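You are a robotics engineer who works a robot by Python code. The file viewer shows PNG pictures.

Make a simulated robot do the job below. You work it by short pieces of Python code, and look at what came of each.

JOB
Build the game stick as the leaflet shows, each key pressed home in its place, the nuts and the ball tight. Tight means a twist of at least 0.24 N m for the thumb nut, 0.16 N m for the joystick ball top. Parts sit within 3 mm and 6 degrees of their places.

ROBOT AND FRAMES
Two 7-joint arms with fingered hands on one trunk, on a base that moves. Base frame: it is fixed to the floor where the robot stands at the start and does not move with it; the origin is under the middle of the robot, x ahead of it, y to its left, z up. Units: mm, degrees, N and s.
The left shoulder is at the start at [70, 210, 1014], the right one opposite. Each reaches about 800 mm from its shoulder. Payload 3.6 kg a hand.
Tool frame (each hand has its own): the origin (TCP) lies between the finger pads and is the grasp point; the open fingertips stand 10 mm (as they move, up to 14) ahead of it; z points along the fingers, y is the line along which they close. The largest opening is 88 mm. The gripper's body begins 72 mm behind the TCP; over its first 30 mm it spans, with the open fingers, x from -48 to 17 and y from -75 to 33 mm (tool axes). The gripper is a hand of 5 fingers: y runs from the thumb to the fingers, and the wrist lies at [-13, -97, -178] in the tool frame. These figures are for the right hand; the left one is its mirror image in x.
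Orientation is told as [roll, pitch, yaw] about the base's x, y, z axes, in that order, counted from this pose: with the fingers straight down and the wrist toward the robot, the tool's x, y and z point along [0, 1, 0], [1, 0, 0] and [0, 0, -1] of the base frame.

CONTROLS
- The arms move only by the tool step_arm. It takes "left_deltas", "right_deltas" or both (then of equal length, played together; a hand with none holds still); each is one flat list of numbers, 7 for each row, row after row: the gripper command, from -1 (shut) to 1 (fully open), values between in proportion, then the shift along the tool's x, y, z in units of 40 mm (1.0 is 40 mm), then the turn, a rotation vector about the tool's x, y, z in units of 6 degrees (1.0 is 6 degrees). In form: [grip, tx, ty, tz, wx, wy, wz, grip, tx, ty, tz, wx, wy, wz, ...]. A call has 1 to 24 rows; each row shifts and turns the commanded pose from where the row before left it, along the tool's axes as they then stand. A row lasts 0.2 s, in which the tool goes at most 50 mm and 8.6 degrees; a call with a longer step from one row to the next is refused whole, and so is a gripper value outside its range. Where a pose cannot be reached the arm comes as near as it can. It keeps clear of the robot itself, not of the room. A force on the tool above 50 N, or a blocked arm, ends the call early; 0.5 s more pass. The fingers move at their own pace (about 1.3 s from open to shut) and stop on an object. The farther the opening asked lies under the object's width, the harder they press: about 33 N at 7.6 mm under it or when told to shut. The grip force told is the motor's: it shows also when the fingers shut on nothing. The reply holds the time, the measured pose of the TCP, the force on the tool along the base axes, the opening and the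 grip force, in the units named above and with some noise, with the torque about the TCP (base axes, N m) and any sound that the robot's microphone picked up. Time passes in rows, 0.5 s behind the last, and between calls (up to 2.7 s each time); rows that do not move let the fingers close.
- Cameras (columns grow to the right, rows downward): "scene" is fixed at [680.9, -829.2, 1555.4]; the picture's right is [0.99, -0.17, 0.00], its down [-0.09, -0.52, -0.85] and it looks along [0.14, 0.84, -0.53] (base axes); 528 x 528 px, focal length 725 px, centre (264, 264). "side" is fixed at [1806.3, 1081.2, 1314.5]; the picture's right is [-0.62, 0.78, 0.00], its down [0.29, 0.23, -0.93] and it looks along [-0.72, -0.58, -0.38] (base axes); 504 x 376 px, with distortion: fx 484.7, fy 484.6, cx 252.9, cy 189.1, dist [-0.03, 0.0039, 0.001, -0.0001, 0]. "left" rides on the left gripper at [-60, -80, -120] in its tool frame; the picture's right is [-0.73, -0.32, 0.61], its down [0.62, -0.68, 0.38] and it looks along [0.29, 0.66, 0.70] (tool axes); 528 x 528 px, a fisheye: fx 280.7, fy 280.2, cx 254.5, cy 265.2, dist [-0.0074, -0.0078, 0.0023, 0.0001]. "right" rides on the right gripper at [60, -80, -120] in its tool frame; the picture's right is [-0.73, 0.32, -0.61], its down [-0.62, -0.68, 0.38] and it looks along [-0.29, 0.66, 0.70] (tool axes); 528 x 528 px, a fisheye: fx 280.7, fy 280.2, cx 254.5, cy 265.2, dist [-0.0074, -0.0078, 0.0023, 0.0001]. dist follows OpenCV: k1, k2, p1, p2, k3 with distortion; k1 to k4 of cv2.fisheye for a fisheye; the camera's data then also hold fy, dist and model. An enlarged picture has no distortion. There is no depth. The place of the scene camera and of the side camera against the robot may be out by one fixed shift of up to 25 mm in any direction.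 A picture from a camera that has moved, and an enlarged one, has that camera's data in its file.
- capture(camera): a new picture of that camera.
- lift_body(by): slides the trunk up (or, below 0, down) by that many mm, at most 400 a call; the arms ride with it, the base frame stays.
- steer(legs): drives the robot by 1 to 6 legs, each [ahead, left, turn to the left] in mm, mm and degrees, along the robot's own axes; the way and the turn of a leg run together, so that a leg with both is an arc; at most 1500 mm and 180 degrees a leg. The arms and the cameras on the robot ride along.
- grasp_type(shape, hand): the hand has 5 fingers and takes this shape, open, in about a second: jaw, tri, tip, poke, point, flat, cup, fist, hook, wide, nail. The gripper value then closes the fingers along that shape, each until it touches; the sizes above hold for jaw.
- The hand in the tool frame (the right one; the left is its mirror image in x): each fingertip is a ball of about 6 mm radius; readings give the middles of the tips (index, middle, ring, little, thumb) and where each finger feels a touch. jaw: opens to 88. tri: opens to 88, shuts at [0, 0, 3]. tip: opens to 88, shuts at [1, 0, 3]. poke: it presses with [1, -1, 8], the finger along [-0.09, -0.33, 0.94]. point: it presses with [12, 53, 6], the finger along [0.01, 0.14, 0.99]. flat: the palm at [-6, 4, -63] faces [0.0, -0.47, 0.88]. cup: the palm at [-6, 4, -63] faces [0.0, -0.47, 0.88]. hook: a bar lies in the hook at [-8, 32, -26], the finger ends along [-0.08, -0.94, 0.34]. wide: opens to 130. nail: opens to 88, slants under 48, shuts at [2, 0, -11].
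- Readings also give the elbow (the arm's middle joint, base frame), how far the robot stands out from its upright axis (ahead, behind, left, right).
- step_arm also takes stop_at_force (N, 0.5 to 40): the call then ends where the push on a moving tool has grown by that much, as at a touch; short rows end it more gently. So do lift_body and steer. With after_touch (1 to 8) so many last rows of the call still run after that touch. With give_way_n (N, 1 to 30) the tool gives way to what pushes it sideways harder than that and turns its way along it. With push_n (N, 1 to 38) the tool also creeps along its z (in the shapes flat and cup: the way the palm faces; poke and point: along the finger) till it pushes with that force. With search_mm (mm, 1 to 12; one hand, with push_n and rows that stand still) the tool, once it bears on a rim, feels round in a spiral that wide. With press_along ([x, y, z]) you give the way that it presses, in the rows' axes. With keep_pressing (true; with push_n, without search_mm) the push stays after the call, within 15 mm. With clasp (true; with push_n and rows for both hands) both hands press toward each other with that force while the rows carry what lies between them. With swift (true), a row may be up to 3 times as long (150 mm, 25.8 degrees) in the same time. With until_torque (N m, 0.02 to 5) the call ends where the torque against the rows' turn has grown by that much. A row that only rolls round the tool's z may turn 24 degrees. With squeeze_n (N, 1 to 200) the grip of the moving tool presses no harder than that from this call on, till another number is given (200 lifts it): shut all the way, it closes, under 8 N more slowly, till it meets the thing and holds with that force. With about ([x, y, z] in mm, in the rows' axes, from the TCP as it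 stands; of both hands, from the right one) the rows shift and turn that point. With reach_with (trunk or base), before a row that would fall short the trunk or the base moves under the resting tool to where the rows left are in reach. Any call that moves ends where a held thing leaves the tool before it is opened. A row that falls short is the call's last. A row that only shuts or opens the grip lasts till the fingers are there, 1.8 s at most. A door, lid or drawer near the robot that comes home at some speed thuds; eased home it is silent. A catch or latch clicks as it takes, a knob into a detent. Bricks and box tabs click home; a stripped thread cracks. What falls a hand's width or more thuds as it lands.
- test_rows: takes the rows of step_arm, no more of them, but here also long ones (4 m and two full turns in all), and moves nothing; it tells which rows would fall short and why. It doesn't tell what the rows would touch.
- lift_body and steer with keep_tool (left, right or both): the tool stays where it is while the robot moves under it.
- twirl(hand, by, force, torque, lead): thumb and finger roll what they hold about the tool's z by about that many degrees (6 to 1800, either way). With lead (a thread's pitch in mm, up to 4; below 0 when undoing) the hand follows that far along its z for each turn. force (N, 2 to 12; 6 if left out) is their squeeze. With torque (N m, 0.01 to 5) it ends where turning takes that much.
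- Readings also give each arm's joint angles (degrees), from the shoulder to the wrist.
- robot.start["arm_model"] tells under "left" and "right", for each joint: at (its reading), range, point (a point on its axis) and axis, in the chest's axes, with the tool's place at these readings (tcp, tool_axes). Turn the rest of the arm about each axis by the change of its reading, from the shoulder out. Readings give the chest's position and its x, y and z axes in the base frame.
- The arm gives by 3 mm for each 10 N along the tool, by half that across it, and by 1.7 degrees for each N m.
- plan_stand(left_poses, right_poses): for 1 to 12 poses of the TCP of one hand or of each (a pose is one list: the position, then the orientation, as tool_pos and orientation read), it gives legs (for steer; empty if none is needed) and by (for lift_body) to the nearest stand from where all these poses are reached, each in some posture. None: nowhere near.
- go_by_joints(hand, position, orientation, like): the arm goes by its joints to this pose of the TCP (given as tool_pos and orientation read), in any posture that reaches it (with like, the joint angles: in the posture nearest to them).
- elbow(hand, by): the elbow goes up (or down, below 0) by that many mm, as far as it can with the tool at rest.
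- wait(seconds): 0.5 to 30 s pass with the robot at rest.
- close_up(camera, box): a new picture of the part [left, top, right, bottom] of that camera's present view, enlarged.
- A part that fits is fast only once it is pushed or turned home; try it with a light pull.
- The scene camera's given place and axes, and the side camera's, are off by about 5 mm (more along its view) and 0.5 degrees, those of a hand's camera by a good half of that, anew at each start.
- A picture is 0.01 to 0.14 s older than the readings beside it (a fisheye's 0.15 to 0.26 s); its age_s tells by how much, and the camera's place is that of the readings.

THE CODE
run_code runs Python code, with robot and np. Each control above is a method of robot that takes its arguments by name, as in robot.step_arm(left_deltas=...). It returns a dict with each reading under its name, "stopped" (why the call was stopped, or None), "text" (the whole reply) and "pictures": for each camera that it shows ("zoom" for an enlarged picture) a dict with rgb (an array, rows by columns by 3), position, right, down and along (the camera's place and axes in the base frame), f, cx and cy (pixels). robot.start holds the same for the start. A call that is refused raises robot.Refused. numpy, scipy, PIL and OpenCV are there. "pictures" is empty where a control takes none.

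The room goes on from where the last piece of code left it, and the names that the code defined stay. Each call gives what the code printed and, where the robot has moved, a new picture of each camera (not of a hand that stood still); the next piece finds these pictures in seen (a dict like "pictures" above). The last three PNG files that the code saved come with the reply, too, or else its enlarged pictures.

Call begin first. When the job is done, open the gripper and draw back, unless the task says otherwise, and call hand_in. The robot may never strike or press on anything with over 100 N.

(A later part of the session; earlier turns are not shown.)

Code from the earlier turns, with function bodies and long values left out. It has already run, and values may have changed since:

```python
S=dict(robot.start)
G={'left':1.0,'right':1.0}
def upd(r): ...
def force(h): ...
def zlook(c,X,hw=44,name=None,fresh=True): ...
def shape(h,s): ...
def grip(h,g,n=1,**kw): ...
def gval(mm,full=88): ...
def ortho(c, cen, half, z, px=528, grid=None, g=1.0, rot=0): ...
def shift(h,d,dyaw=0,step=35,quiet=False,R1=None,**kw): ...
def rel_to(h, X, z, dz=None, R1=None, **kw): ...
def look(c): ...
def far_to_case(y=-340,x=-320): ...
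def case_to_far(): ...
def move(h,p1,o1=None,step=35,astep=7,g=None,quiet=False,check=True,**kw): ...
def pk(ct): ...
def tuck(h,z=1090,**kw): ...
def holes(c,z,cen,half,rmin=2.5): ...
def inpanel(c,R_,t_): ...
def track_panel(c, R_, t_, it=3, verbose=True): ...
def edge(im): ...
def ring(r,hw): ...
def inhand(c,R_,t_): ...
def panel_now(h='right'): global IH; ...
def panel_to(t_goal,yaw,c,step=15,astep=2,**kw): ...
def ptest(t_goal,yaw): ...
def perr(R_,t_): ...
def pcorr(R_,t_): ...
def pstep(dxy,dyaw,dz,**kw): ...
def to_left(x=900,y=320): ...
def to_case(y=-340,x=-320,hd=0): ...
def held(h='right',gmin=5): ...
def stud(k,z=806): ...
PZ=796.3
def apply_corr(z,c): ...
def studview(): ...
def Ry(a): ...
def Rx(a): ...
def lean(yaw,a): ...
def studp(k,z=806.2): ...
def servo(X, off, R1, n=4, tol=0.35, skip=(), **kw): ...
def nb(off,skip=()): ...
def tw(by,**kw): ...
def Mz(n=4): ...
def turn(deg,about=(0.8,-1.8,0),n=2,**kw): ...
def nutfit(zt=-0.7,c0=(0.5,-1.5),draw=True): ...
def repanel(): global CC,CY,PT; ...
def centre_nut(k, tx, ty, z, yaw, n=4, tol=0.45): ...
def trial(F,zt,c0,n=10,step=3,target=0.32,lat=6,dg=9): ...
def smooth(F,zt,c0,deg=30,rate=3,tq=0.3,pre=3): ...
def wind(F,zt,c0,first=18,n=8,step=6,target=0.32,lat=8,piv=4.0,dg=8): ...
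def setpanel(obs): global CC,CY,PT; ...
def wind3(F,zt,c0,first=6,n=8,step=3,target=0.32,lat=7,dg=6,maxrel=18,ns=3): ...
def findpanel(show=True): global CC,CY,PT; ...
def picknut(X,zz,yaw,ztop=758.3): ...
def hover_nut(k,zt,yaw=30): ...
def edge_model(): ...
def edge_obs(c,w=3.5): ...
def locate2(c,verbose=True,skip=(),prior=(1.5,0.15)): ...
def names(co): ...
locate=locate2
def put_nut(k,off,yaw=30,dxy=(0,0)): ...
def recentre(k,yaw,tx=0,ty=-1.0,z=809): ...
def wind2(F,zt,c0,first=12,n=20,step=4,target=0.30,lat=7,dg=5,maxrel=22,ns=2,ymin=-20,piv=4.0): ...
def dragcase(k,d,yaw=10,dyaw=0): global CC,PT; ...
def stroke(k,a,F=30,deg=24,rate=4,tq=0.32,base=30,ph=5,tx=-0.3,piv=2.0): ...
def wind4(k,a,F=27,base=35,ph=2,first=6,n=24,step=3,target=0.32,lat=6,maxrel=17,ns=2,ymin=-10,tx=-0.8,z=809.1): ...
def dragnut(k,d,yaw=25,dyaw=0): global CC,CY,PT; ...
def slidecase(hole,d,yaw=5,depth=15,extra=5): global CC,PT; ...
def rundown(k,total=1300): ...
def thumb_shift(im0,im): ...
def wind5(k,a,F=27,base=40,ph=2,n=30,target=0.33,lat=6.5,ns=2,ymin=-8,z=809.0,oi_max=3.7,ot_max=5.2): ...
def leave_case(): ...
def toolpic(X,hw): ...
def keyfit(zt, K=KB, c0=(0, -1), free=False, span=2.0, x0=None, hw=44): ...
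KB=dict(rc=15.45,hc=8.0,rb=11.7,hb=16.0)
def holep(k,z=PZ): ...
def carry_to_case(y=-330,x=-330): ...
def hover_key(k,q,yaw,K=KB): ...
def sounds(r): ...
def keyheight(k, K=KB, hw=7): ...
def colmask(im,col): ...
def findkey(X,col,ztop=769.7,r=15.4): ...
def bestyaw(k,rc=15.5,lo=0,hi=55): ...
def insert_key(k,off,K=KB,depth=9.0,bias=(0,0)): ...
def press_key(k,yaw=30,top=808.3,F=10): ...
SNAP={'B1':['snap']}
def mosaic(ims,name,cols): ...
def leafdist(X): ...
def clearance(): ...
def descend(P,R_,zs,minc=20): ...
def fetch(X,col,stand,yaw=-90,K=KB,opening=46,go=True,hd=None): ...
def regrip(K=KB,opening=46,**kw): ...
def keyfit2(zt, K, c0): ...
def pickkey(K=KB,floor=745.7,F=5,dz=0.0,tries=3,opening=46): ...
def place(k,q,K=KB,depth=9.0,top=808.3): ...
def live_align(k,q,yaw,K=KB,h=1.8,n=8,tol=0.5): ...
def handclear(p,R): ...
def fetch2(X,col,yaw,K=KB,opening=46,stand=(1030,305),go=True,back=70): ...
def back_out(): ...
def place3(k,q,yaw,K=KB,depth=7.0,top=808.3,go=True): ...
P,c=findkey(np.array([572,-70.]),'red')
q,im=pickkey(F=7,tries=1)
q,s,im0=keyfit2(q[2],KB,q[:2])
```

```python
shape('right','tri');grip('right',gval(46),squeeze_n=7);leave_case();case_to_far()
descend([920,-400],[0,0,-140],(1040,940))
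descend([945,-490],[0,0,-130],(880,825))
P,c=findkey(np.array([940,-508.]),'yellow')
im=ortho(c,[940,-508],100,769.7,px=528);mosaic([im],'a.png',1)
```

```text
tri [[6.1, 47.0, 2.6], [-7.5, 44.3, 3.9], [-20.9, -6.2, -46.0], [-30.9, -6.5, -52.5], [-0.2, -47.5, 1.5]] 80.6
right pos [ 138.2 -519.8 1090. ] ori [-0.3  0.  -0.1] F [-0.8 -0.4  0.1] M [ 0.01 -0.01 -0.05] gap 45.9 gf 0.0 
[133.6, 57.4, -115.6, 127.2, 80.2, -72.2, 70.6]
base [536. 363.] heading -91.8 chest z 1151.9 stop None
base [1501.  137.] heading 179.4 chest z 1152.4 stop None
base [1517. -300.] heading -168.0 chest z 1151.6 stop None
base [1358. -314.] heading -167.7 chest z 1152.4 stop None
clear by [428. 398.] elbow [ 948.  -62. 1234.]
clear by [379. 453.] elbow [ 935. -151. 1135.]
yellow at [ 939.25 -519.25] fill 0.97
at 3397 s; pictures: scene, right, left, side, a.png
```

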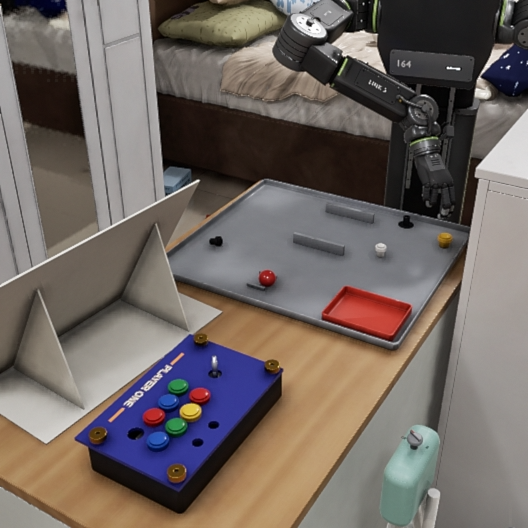

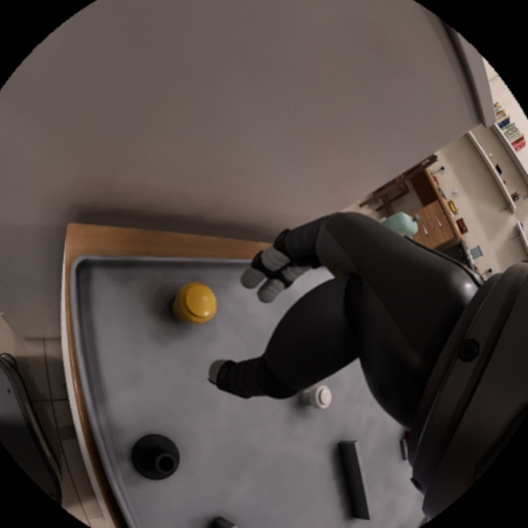

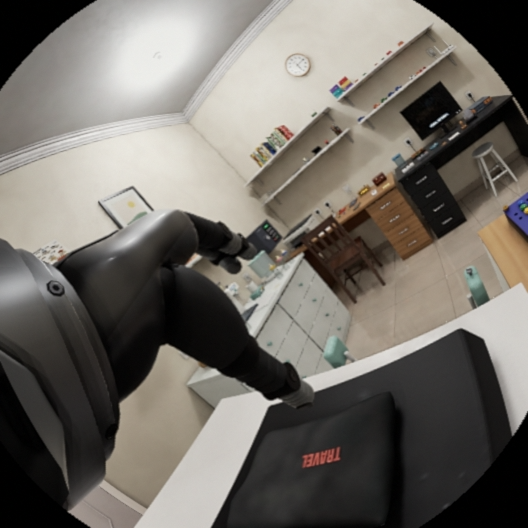

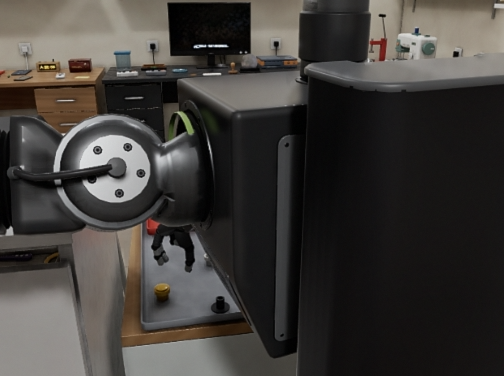

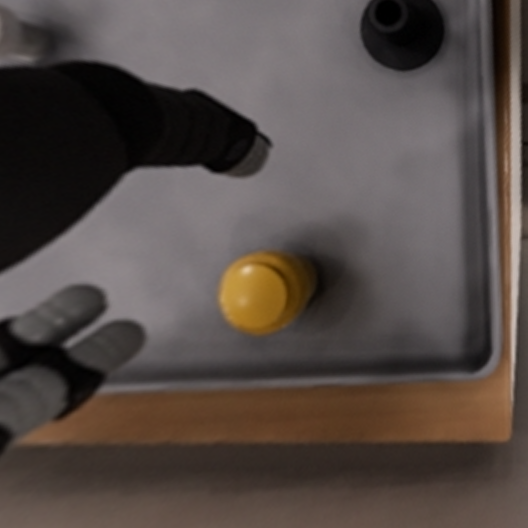

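```python
rel_to('right',[P[0],P[1],769.7+17],c,R1=[0,0,-130],quiet=True,stop_at_force=3);print(S['stopped'])
assert not S['stopped']
q,im=pickkey(F=7,tries=1);mosaic([im],'a.png',1)
```

```text
None
key at [-0.9 -1.3] s 0.51 dz 0.0 after 1
zt -0.7 in hand [-1.   -0.02 -0.19  0.04  0.35] s 0.40 25.8 [[6.1, 13.3, 2.9], [-5.0, 14.2, 3.6], None, None, [-0.4, -15.7, 1.2]]
at 3406 s; pictures: scene, right, side, a.png
```

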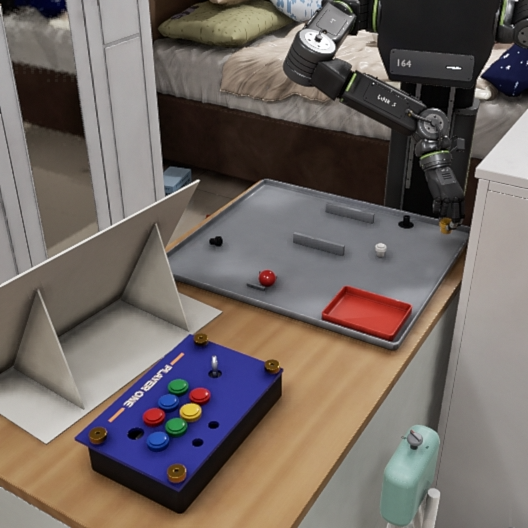

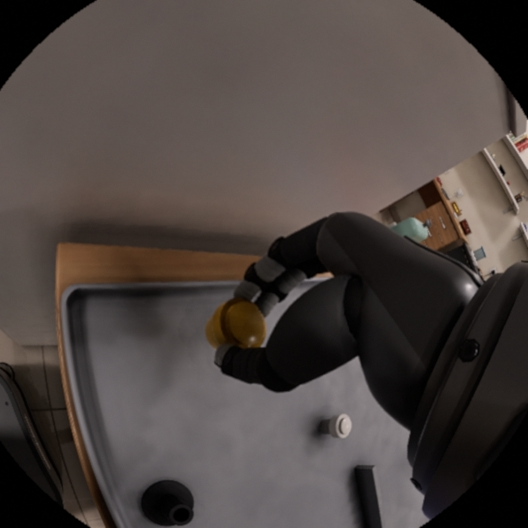

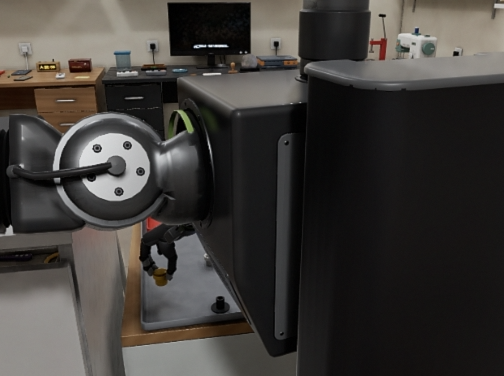

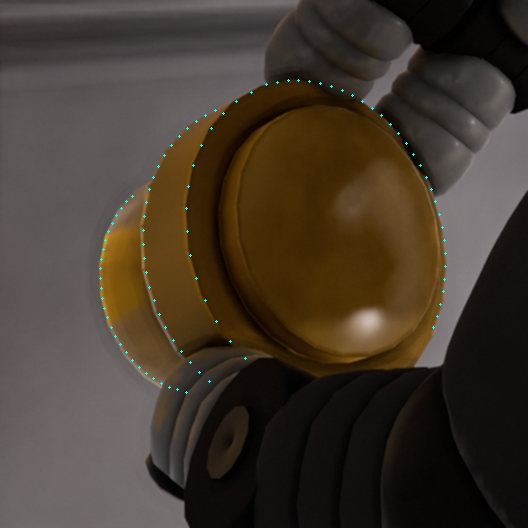

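```python
move('right',[920,-420,880],[0,0,-140],quiet=True,step=25)
move('right',[900,-300,980],[0,0,-160],quiet=True,step=25)
tuck('right');far_to_case(y=-330,x=-330)
assert S['right_touch'][0] and S['right_touch'][4] and S['right_finger_gap']>5
move('right',[205,-490,905],[0,0,50],quiet=True)
q,s,im0=keyfit2(q[2],KB,q[:2]);print('in hand',q.round(2),'s %.2f'%s,S['right_touch']);assert s>0.3
print(place3('F4',q,50))
```

```text
right pos [ 859.9 -226.1 1088.9] ori [   0.1    0.3 -167.7] F [ 0.1 -0.2  0.3] M [ 0.   -0.04  0.  ] gap 25.1 gf 6.9 
base [1398.  398.] heading -90.3 chest z 1153.2 stop None
base [503. 393.] heading -89.4 chest z 1151.8 stop None
base [-445.  412.] heading -90.5 chest z 1153.4 stop None
base [-456. -336.] heading 1.1 chest z 1151.5 stop None
base [-330. -331.] heading -0.2 chest z 1152.4 stop None
in hand [-1.17  0.19  0.08 -0.49  0.59] s 0.34 [[6.9, 14.0, 3.9], [-6.1, 13.7, 3.2], None, None, [-0.4, -14.6, 3.3]]
err [ -0.22   1.3  -34.12] ori [ 0.2  0.  50.4]
err [ 0.15 -0.72  0.29] ori [ 0.2  0.1 49.9]
key [-1.3  0.4  0.2 -0.5 -0.2] s 0.43 err [  0.41  -0.19 -14.83] tilt 1.1
key [-0.3 -0.7 -1.4 -0.5  0.4] s 0.47 err [ 1.25 -1.16 -1.66] tilt 1.4
key [-0.3 -0.8 -1.5 -0.5  0.4] s 0.48 err [1.11 0.62 0.41] tilt 1.4
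key [-0.3 -0.8 -1.6 -0.5  0.4] s 0.48 err [ 0.14 -0.26 -0.08] tilt 1.4
pt [ 118.33 -349.46  789.32] F [-0.35  0.24 -0.17] M [0.02, -0.03, 0.03] gap 18.0 [6.5, 12.9, 2.5] [0.5, -15.4, 2.0]
stopped False [] key [-1.  -0.5] 0.32
[]
poke [[0.6, 4.7, 4.8], [-7.6, -3.6, -36.4], [-20.4, -5.5, -41.8], [-31.6, -7.3, -47.0], [9.1, 0.0, -32.2]] 0.0
err [  1.04  -4.44 -22.17] ori [ 0.2  0.  49.9]
err [-0.13  0.34 -0.54] ori [-0.   0.2 29.8]
touch ['heard: snap']
pt [ 119.39 -348.12  808.1 ] F [-0.2   1.01  2.23] M [0.0, 0.02, -0.02] gap 0.0 [4.5, 1.9, 8.4] None
push [] None [2.2 1.  7.7]
pt [ 118.67 -349.2   807.16] F [2.02 1.22 6.62] M [0.03, 0.02, 0.01] gap 0.0 [5.9, -1.0, 7.9] None
['heard: snap']
at 3472 s; pictures: scene, right, left, side, h.png, a.png
```

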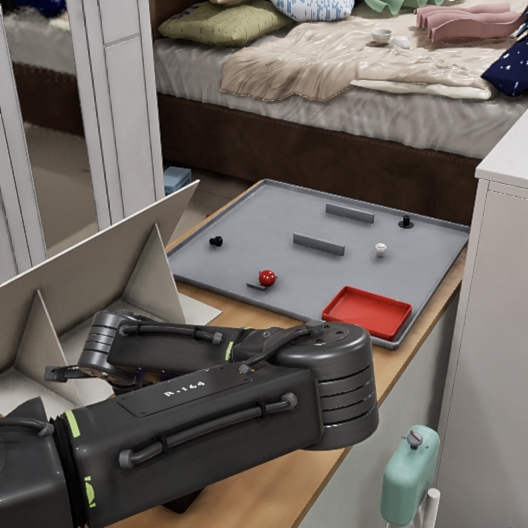

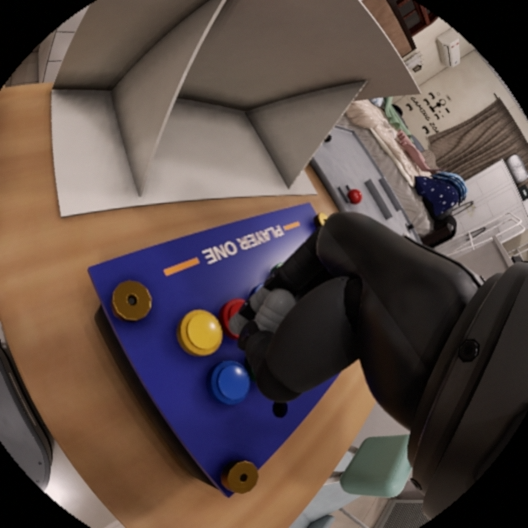

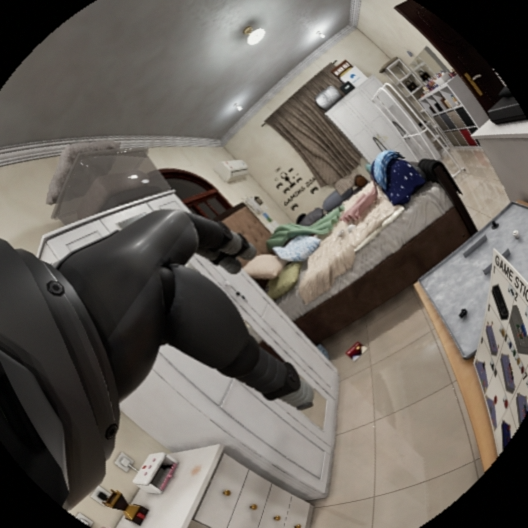

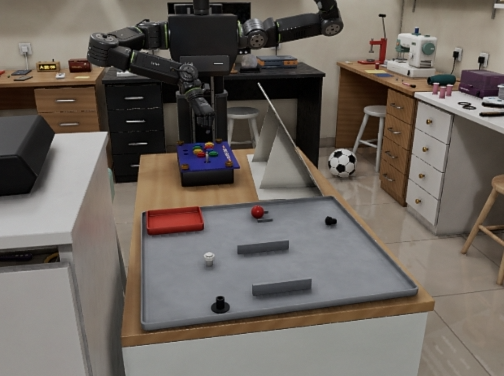

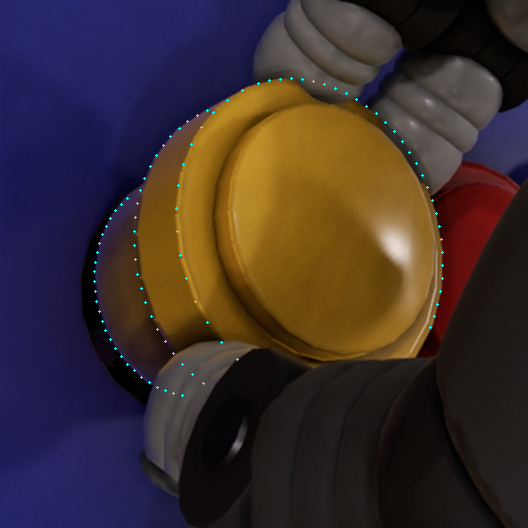

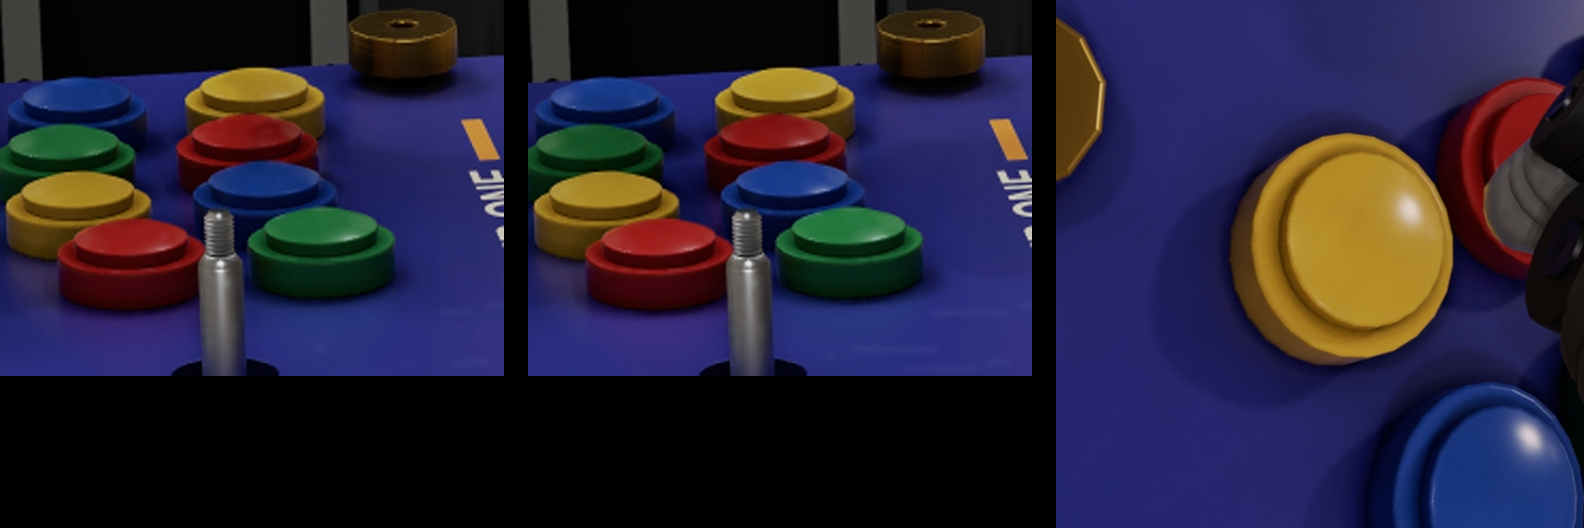

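```python
zw=zlook('side',[827,-415,760],9);zc=zlook('side',[984,-407,757],11);zb=zlook('side',[612,-268,762],12)
zw2=zlook('scene',[827,-415,760],13);zc2=zlook('scene',[984,-407,757],14);zb2=zlook('scene',[612,-268,762],18)
for z_,X in((zw,[827,-415,760]),(zc,[984,-407,757]),(zb,[612,-268,762]),(zw2,[827,-415,760]),(zc2,[984,-407,757]),(zb2,[612,-268,762])):
    d=(np.array(X)-z_['position'])@z_['along'];v=np.array(X)-z_['position'];print('px/mm %.2f'%(z_['f']/d),'elev %.1f'%np.degrees(np.arcsin(-v[2]/np.linalg.norm(v))),z_['position'].round())
mosaic([zw['rgb'],zc['rgb'],zb['rgb'],zw2['rgb'],zc2['rgb'],zb2['rgb']],'a.png',3)
```

```text
px/mm 7.16 elev 31.0 [1749. -483. 1314.]
px/mm 8.25 elev 35.9 [1749. -483. 1314.]
px/mm 5.93 elev 25.5 [1749. -483. 1314.]
px/mm 7.52 elev 30.6 [-430. -894. 1555.]
px/mm 6.98 elev 28.1 [-430. -894. 1555.]
px/mm 7.33 elev 33.1 [-430. -894. 1555.]
at 3472 s; pictures: a.png
```

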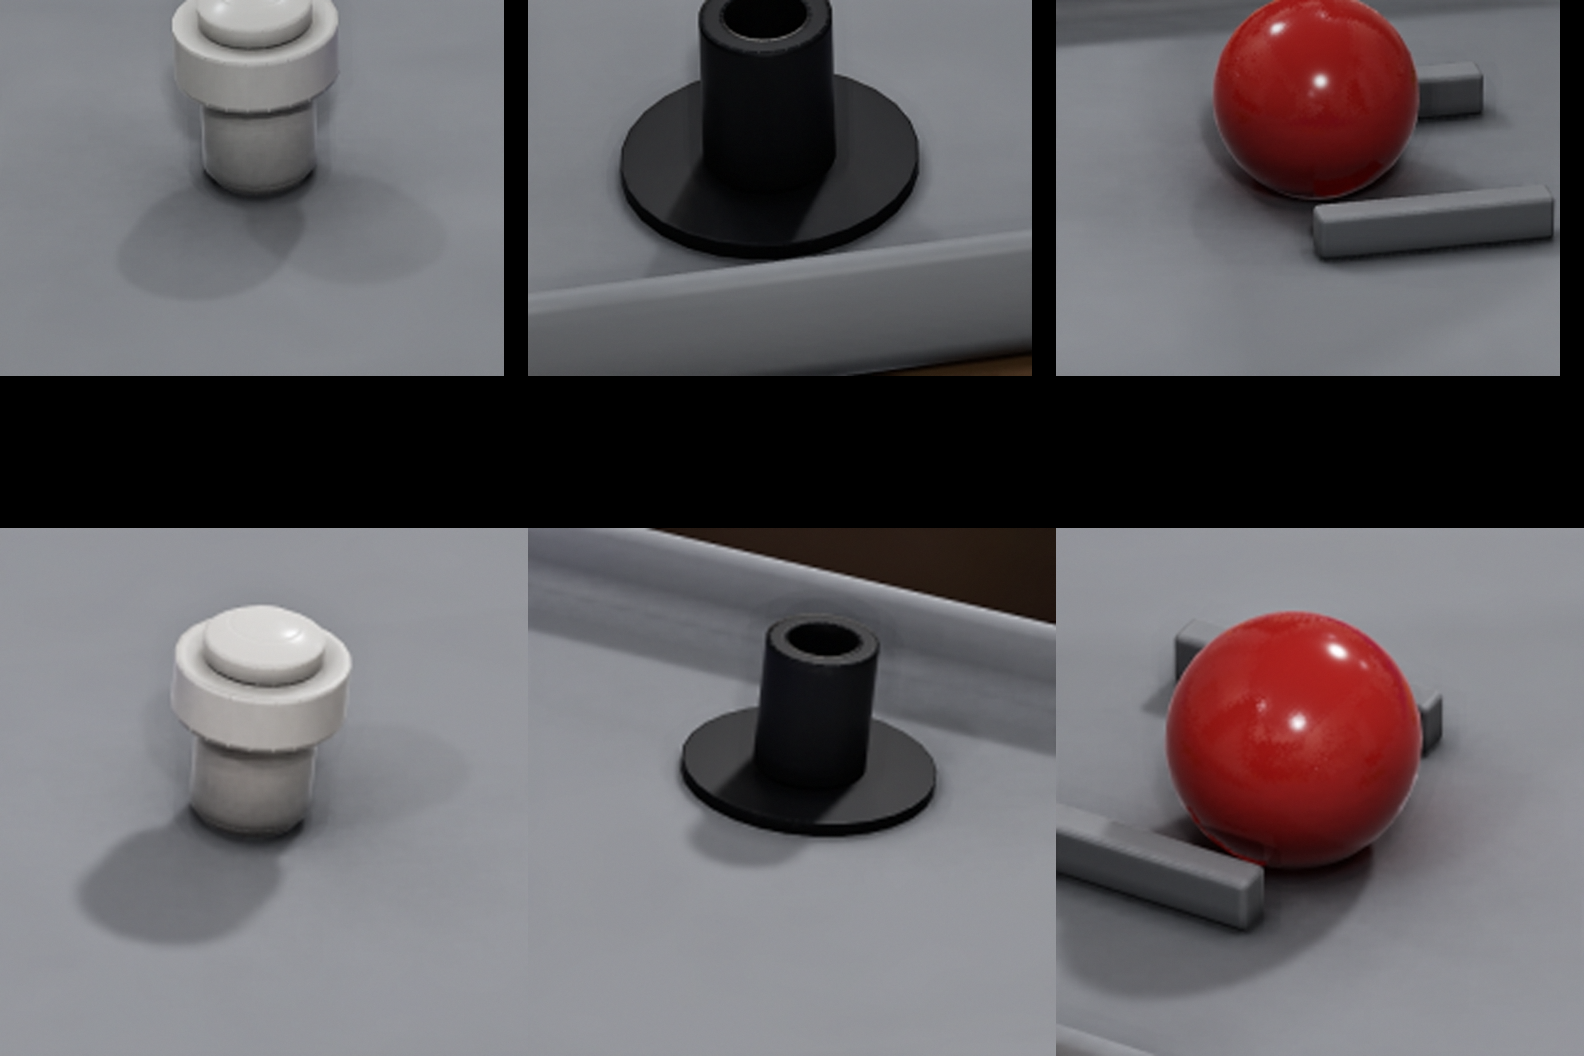

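```python
KS=dict(rc=11.5,hc=8,rb=7.75,hb=16)
shape('right','tri');grip('right',gval(38),squeeze_n=7);leave_case();case_to_far()
descend([880,-350],[0,0,-150],(1040,940))
descend([835,-415],[0,0,-150],(880,825))
c=look('right');im=ortho(c,[827,-420],50,769.7,px=528);mosaic([im],'a.png',1)
P,c=findkey(np.array([827,-420.]),'white',r=11.5)
```

```text
tri [[7.6, 47.9, 3.1], [-7.9, 46.2, 3.6], [-21.1, -6.0, -46.2], [-30.8, -7.1, -51.5], [-1.3, -47.9, 1.7]] 78.6
right pos [ 137.7 -524.1 1089.6] ori [ 0.  -0.7 -0. ] F [-0.4 -0.3 -0.3] M [0.02 0.02 0.  ] gap 37.3 gf 0.0 
[133.8, 57.9, -115.1, 126.8, 80.3, -72.1, 69.7]
base [487. 412.] heading -90.2 chest z 1147.1 stop None
base [1521.  156.] heading 177.9 chest z 1146.4 stop None
base [1521. -295.] heading -168.0 chest z 1145.7 stop None
base [1357. -315.] heading -167.8 chest z 1145.9 stop None
clear by [417. 344.] elbow [ 962.  -19. 1226.]
clear by [364. 322.] elbow [ 932. -103. 1152.]
white at [ 827.25 -417.75] fill 0.74
at 3530 s; pictures: scene, right, left, side, a.png
```

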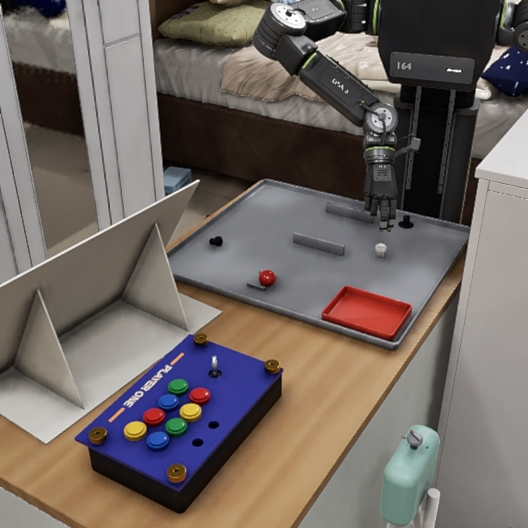

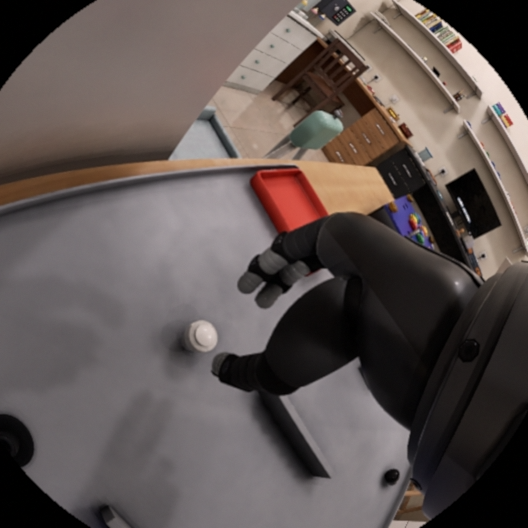

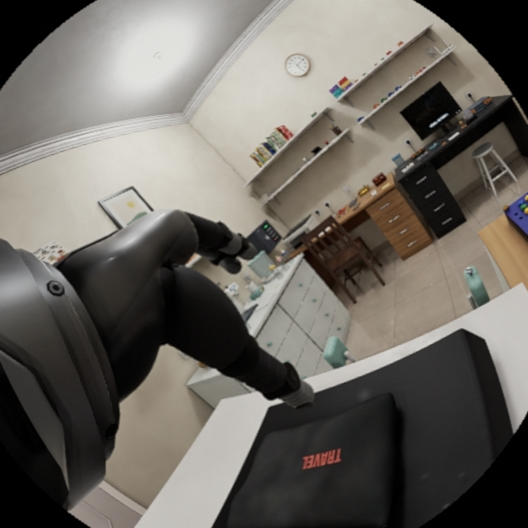

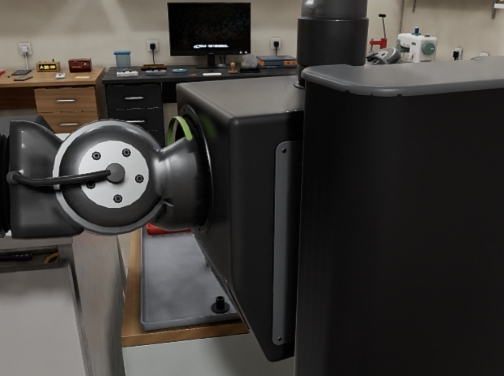

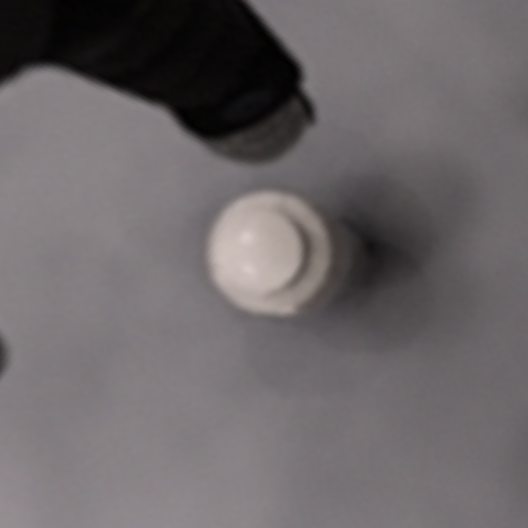

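```python
KS['rc']=11.6
rel_to('right',[828.1,-417.9,769.7+17],c,R1=[0,0,-150],quiet=True,stop_at_force=3)
p,R=look('right')['tool'];q,s,im,T_=keyfit(p[2]-769.7,K=KS,c0=(0,-0.6),span=3.2);print(q,s);mosaic([im],'b.png',1)
q,im=pickkey(K=KS,F=7,tries=1,opening=38);mosaic([im],'a.png',1)
```

```text
[ 0.51 -0.57 15.99  0.    0.  ] 0.4090713705621339
key at [-0.2 -1.2] s 0.44 dz 0.7 after 2
zt -1.4 in hand [-0.52  0.58 -0.88  0.08 -0.1 ] s 0.35 15.0 [[7.3, 10.1, 4.1], [-5.5, 8.5, 3.0], None, None, [0.2, -11.5, 3.5]]
at 3540 s; pictures: scene, right, side, b.png, a.png
```

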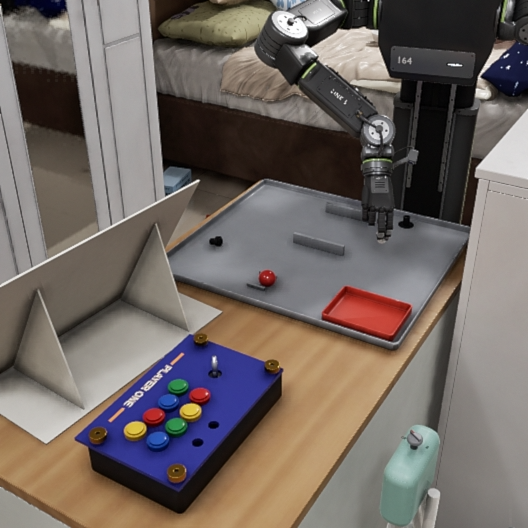

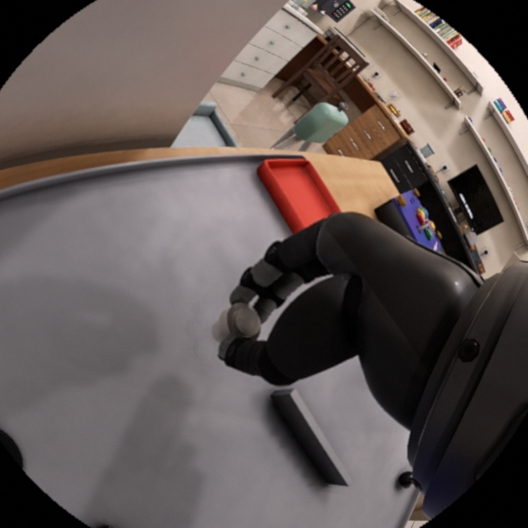

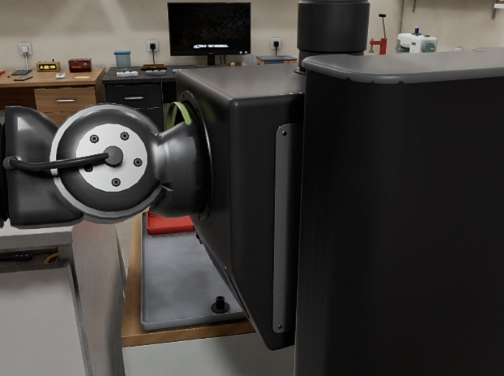

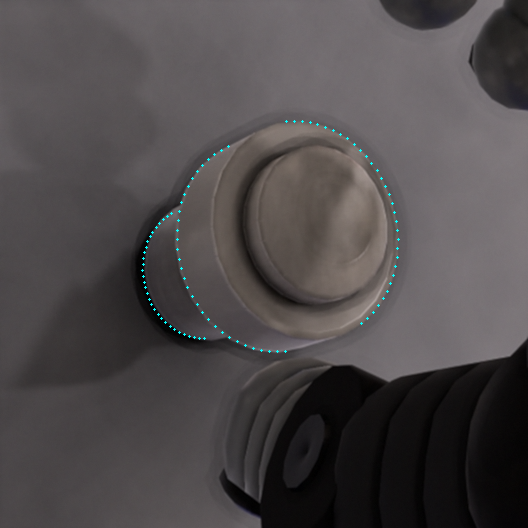

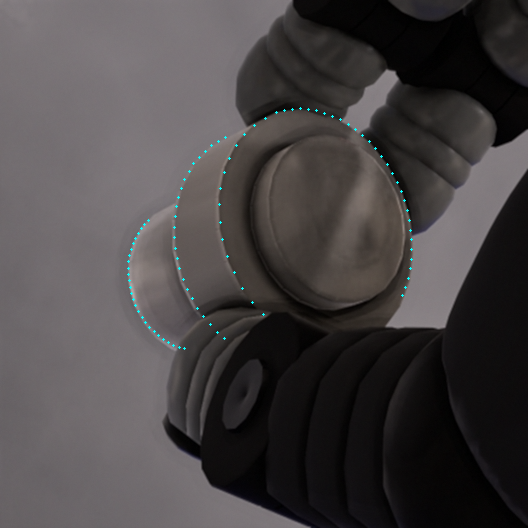

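```python
move('right',[860,-380,880],[0,0,-150],quiet=True,step=25)
move('right',[900,-300,980],[0,0,-160],quiet=True,step=25)
tuck('right');far_to_case(y=-330,x=-330)
assert S['right_touch'][0] and S['right_touch'][4] and S['right_finger_gap']>5
move('right',[205,-490,905],[0,0,20],quiet=True)
q,s,im0=keyfit2(q[2],KS,q[:2]);print('in hand',q.round(2),'s %.2f'%s,S['right_touch']);mosaic([im0],'b.png',1);assert s>0.28
print(place3('S1',q,20,K=KS,depth=9))
```

```text
right pos [ 856.3 -226.3 1088.8] ori [  -0.2    0.1 -167.8] F [ 0.5  1.1 -0.1] M [-0.01  0.03  0.  ] gap 15.9 gf 7.1 
base [1387.  391.] heading -87.7 chest z 1151.4 stop None
base [506. 400.] heading -90.4 chest z 1151.5 stop None
base [-471.  402.] heading -90.0 chest z 1152.1 stop None
base [-462. -340.] heading -2.6 chest z 1151.1 stop None
base [-330. -326.] heading -0.3 chest z 1150.8 stop None
in hand [-2.11  1.43 -0.78  0.77 -0.14] s 0.27 [[5.6, 9.8, 2.8], [-5.5, 8.3, 2.9], None, None, [-0.9, -10.2, 2.3]]
Traceback (most recent call last):
  File "code249", line 6, in <module>
    q,s,im0=keyfit2(q[2],KS,q[:2]);print('in hand',q.round(2),'s %.2f'%s,S['right_touch']);mosaic([im0],'b.png',1);assert s>0.28
                                                                                                                          ^^^^^^
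AssertionError
at 3580 s; pictures: scene, right, left, side, b.png
```

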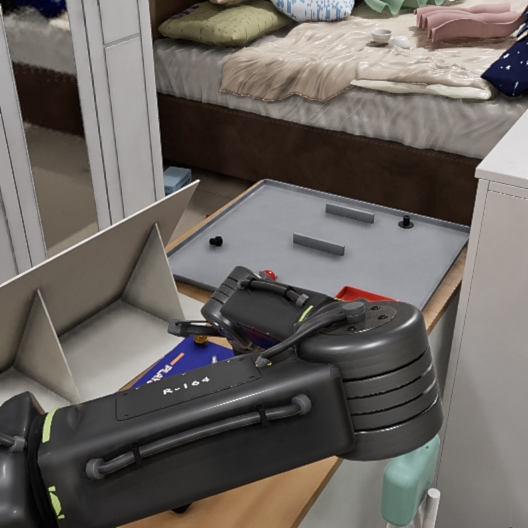

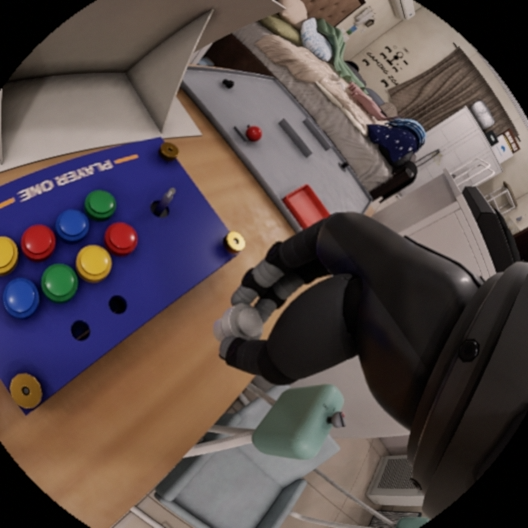

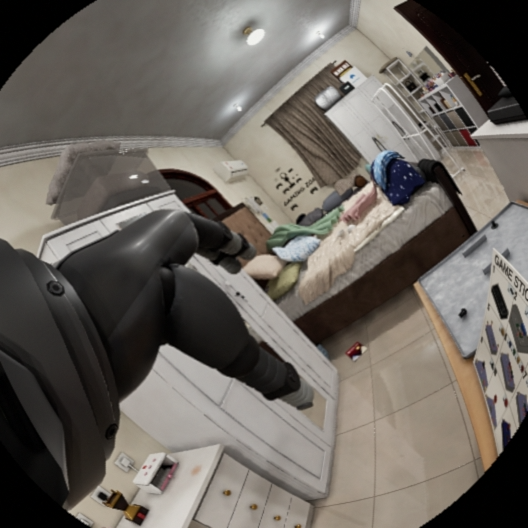

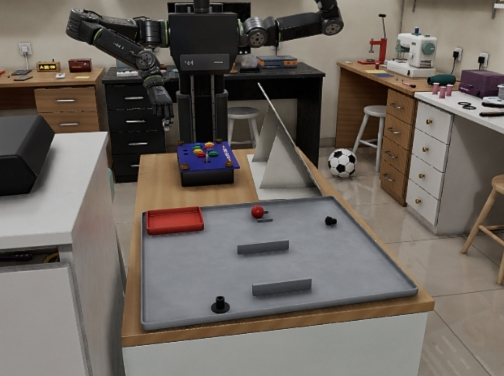

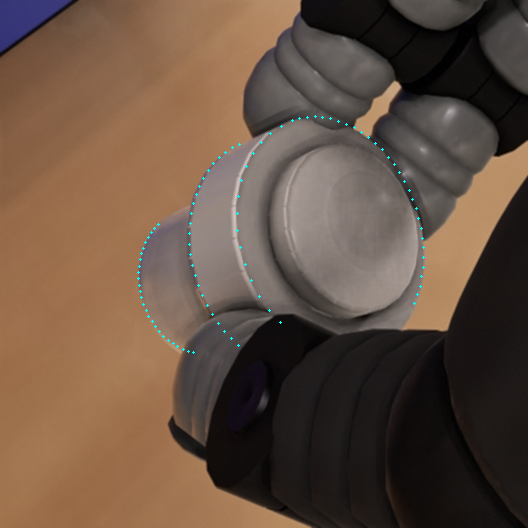

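```python
print(place3('S1',q,20,K=KS,depth=9))
```

```text
err [ -0.81  -1.5  -31.48] ori [ 0.  -0.1 20.2]
err [ 0.29 -0.3  -2.16] ori [-0.  -0.1 20.2]
end [-0.14 -0.06  0.52]
key [-1.2  0.5 -1.7  0.  -0.3] s 0.43 err [  1.     0.23 -15.63] tilt 1.3
key [-1.2  0.3 -1.9  0.1 -0.3] s 0.44 err [-1.29 -0.11 -0.83] tilt 1.2
key [-1.6  0.2 -1.5 -0.1  0.4] s 0.46 err [-0.74 -0.23  1.22] tilt 0.6
key [-0.5 -0.1 -2.5 -1.4  0.1] s 0.44 err [ 0.49  0.56 -1.26] tilt 3.4
key [-0.6 -0.2 -2.6 -1.2  0.3] s 0.45 err [-0.61  0.64  0.51] tilt 0.7
key [-1.6  0.3 -2.1  0.3  0.2] s 0.46 err [-0.37 -1.02  0.39] tilt 4.0
key [-0.6 -0.2 -2.7 -0.2  0.5] s 0.45 err [ 0.17 -0.36 -0.51] tilt 1.5
pt [ 190.39 -433.56  791.26] F [0.59 0.08 1.36] M [0.0, -0.04, -0.01] gap 13.0 [4.9, 9.4, 4.3] [-0.2, -10.7, 2.9]
stopped True [] key [-1.2  0.4] 0.32
[]
poke [[0.9, 4.3, 4.5], [-8.2, -3.3, -38.5], [-20.8, -6.1, -43.2], [-32.6, -7.9, -47.5], [7.8, 0.7, -32.9]] 0.0
err [ -1.33  -3.61 -21.87] ori [-0.8  0.4 20.2]
err [-0.05 -0.24 -3.53] ori [-0.3 -0.3 29. ]
err [-0.12 -0.94 -2.94] ori [ 0.1 -0.1 29.2]
end [ 0.3  -0.85 -2.94]
touch []
pt [ 190.69 -432.68  817.58] F [-0.08  0.11 -0.02] M [0.02, 0.03, 0.02] gap 0.0 [4.3, 3.2, 9.0] None
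push [] None [-0.3  0.3  9.2]
pt [ 189.29 -434.98  812.66] F [ 0.38 -0.22  9.38] M [0.03, 0.08, -0.01] gap 0.0 [4.1, 3.1, 9.1] None
[]
at 3613 s; pictures: scene, right, side, h.png, a.png
```

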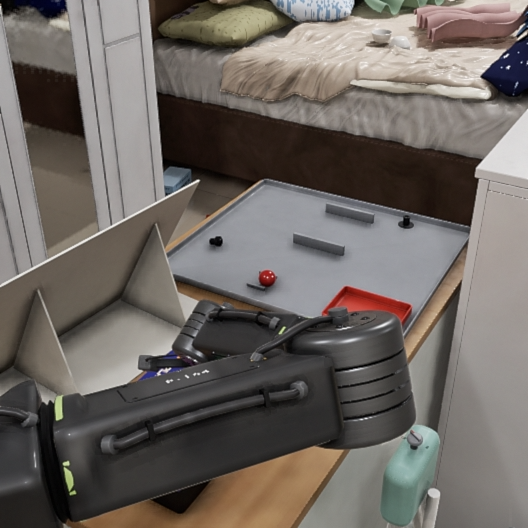

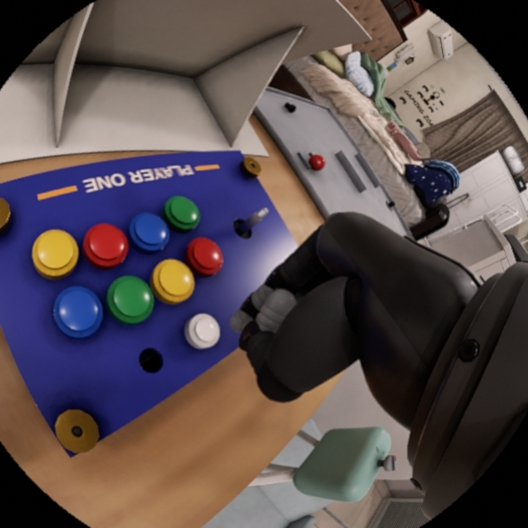

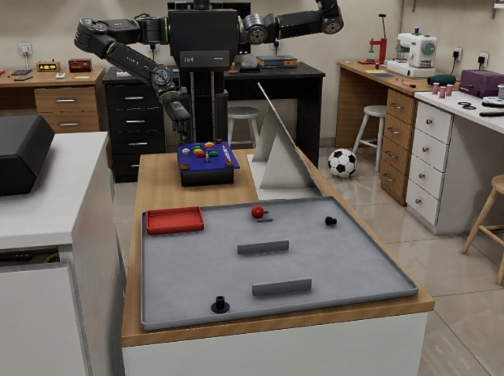

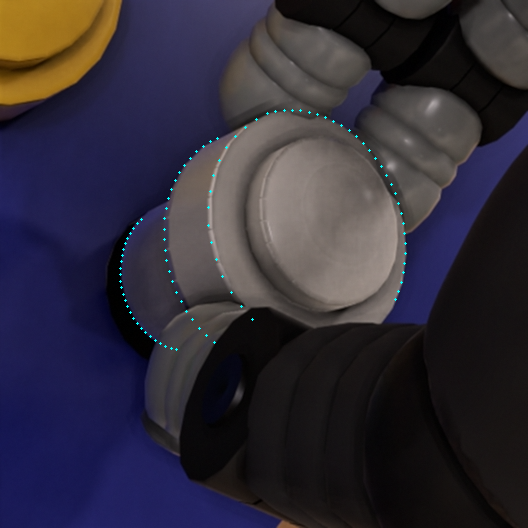

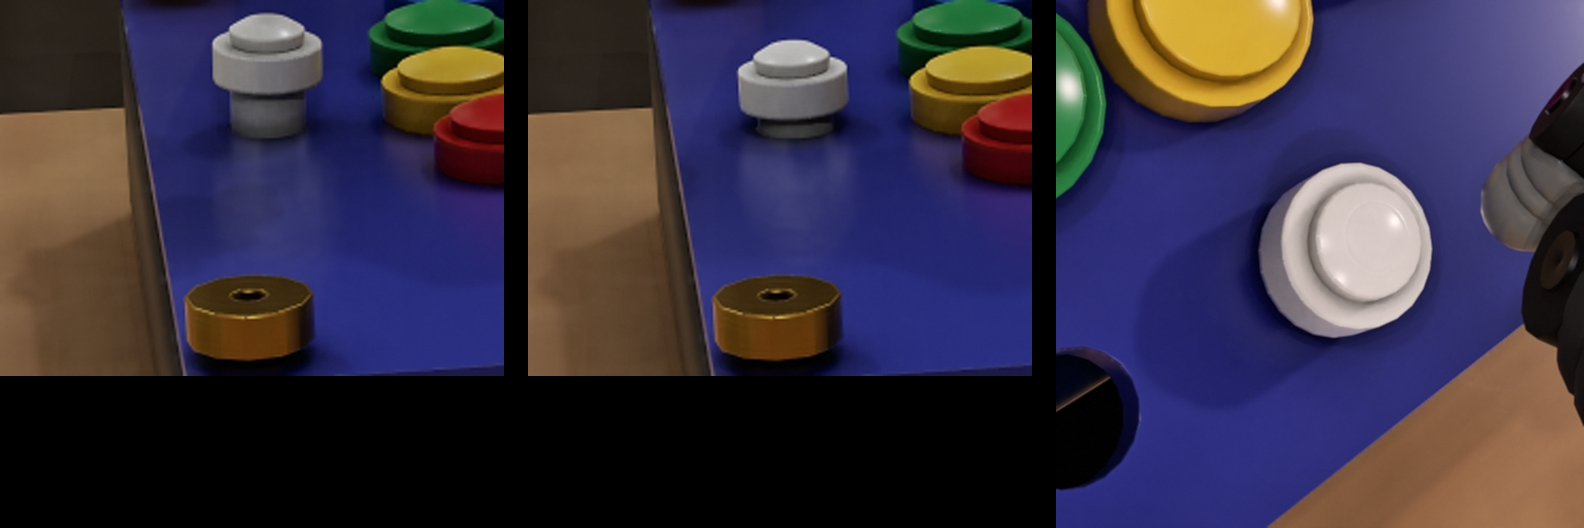

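```python
def press_more(k,ztop,yaw=30,Fs=(10,14,18,24),top=808.3):
    b0=zlook('side',holep(k,PZ+5),9);PKo=np.array([2.5,3.0,9.5])
    c=servo(holep(k,ztop+5),PKo,[0,0,yaw],tol=1.0,n=3,stop_at_force=3)
    r=shift('right',[0,0,-12],step=1.5,stop_at_force=3,quiet=True);snd=sounds(r);print('touch',snd);nb(PKo)
    for F in Fs:
        r=upd(robot.step_arm(right_deltas=[G['right'],0,0,0,0,0,0]*12,push_n=F));snd+=sounds(r);print('push',F,sounds(r),r['stopped'],force('right').round(1));c=nb(PKo)
        if any('snap' in x for x in snd): break
    shift('right',[0,0,35],quiet=True)
    b2=zlook('side',holep(k,PZ+5),9);zz=zlook('right',holep(k,PZ+5),50)
    mosaic([b0['rgb'],b2['rgb'],zz['rgb']],'a.png',3);SNAP[k]=snd;return snd
print(press_more('S1',812.7,Fs=(10,14,18)))
```

```text
err [  2.31   1.25 -25.59] ori [ 0.1 -0.  29. ]
err [-0.66 -0.57 -0.1 ] ori [ 0.1  0.1 30.1]
touch []
pt [ 191.39 -433.22  812.83] F [ 0.15 -0.05  0.24] M [0.0, 0.03, 0.02] gap 0.0 [4.1, 3.1, 9.1] None
push 10 [] None [-0.8  0.1  0.5]
pt [ 189.28 -435.38  807.75] F [-1.51 -0.5   1.91] M [-0.02, 0.02, 0.0] gap 0.0 [5.9, -3.7, 6.8] None
push 14 [] None [ 2.2 -4.  15.6]
pt [ 186.59 -440.69  792.83] F [ 2.54 -3.05 14.33] M [-0.23, 0.08, 0.01] gap 0.0 [4.5, 0.7, 1.2] None
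push 18 [] None [ 3.3 -2.8 18.3]
pt [ 186.35 -440.83  792.91] F [ 3.33 -2.31 17.51] M [-0.31, 0.1, 0.01] gap 0.0 [4.6, -0.1, 2.2] None
[]
at 3630 s; pictures: scene, right, side, a.png
```

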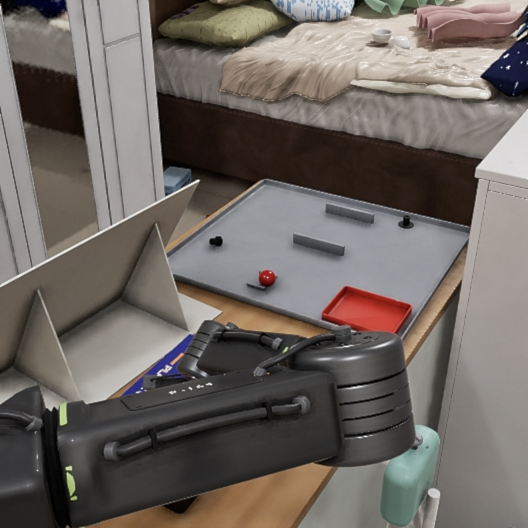

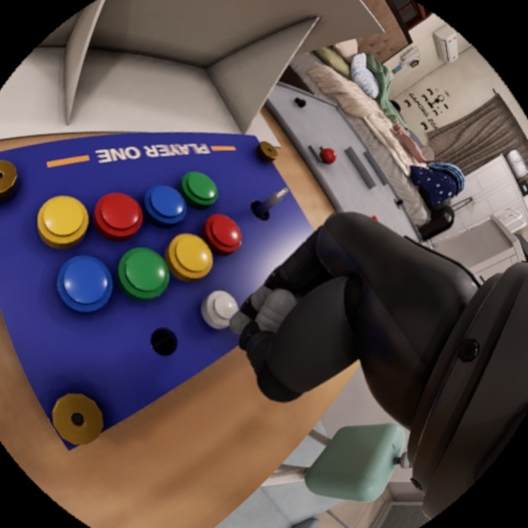

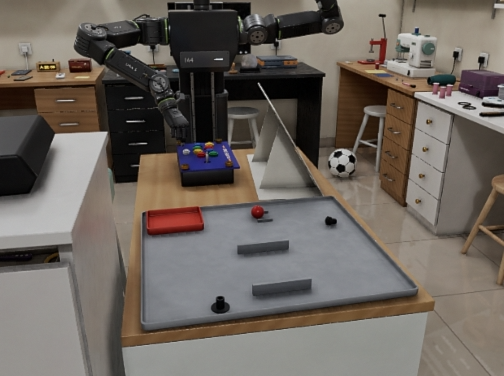

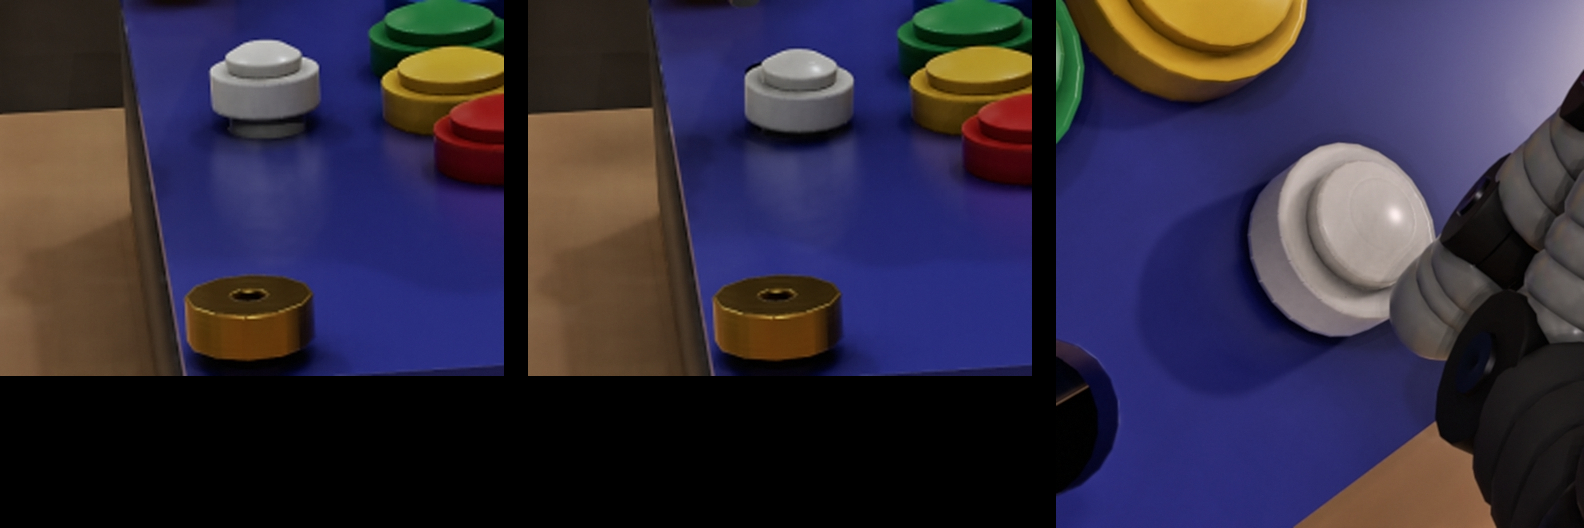

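```python
move('right',holep('S1',850)+[0,-5,0],[0,0,30],quiet=True)
c=locate(look('right'));
za=zlook('right',holep('S1',PZ+6),20)
move('right',[190,-490,910],[0,0,5],quiet=True)
zs=zlook('side',holep('S1',PZ+6),6);zs2=zlook('scene',holep('S1',PZ+6),14)
mosaic([za['rgb'],zs['rgb'],zs2['rgb']],'a.png',3)
```

```text
locate2 [ 0.02 -0.12 -0.41  0.03  0.   -0.02] 91 {np.str_('x0'): 8, np.str_('y0'): 25, np.str_('y1'): 38, np.str_('S2'): 12, np.str_('J'): 8}
at 3633 s; pictures: scene, right, side, a.png
```

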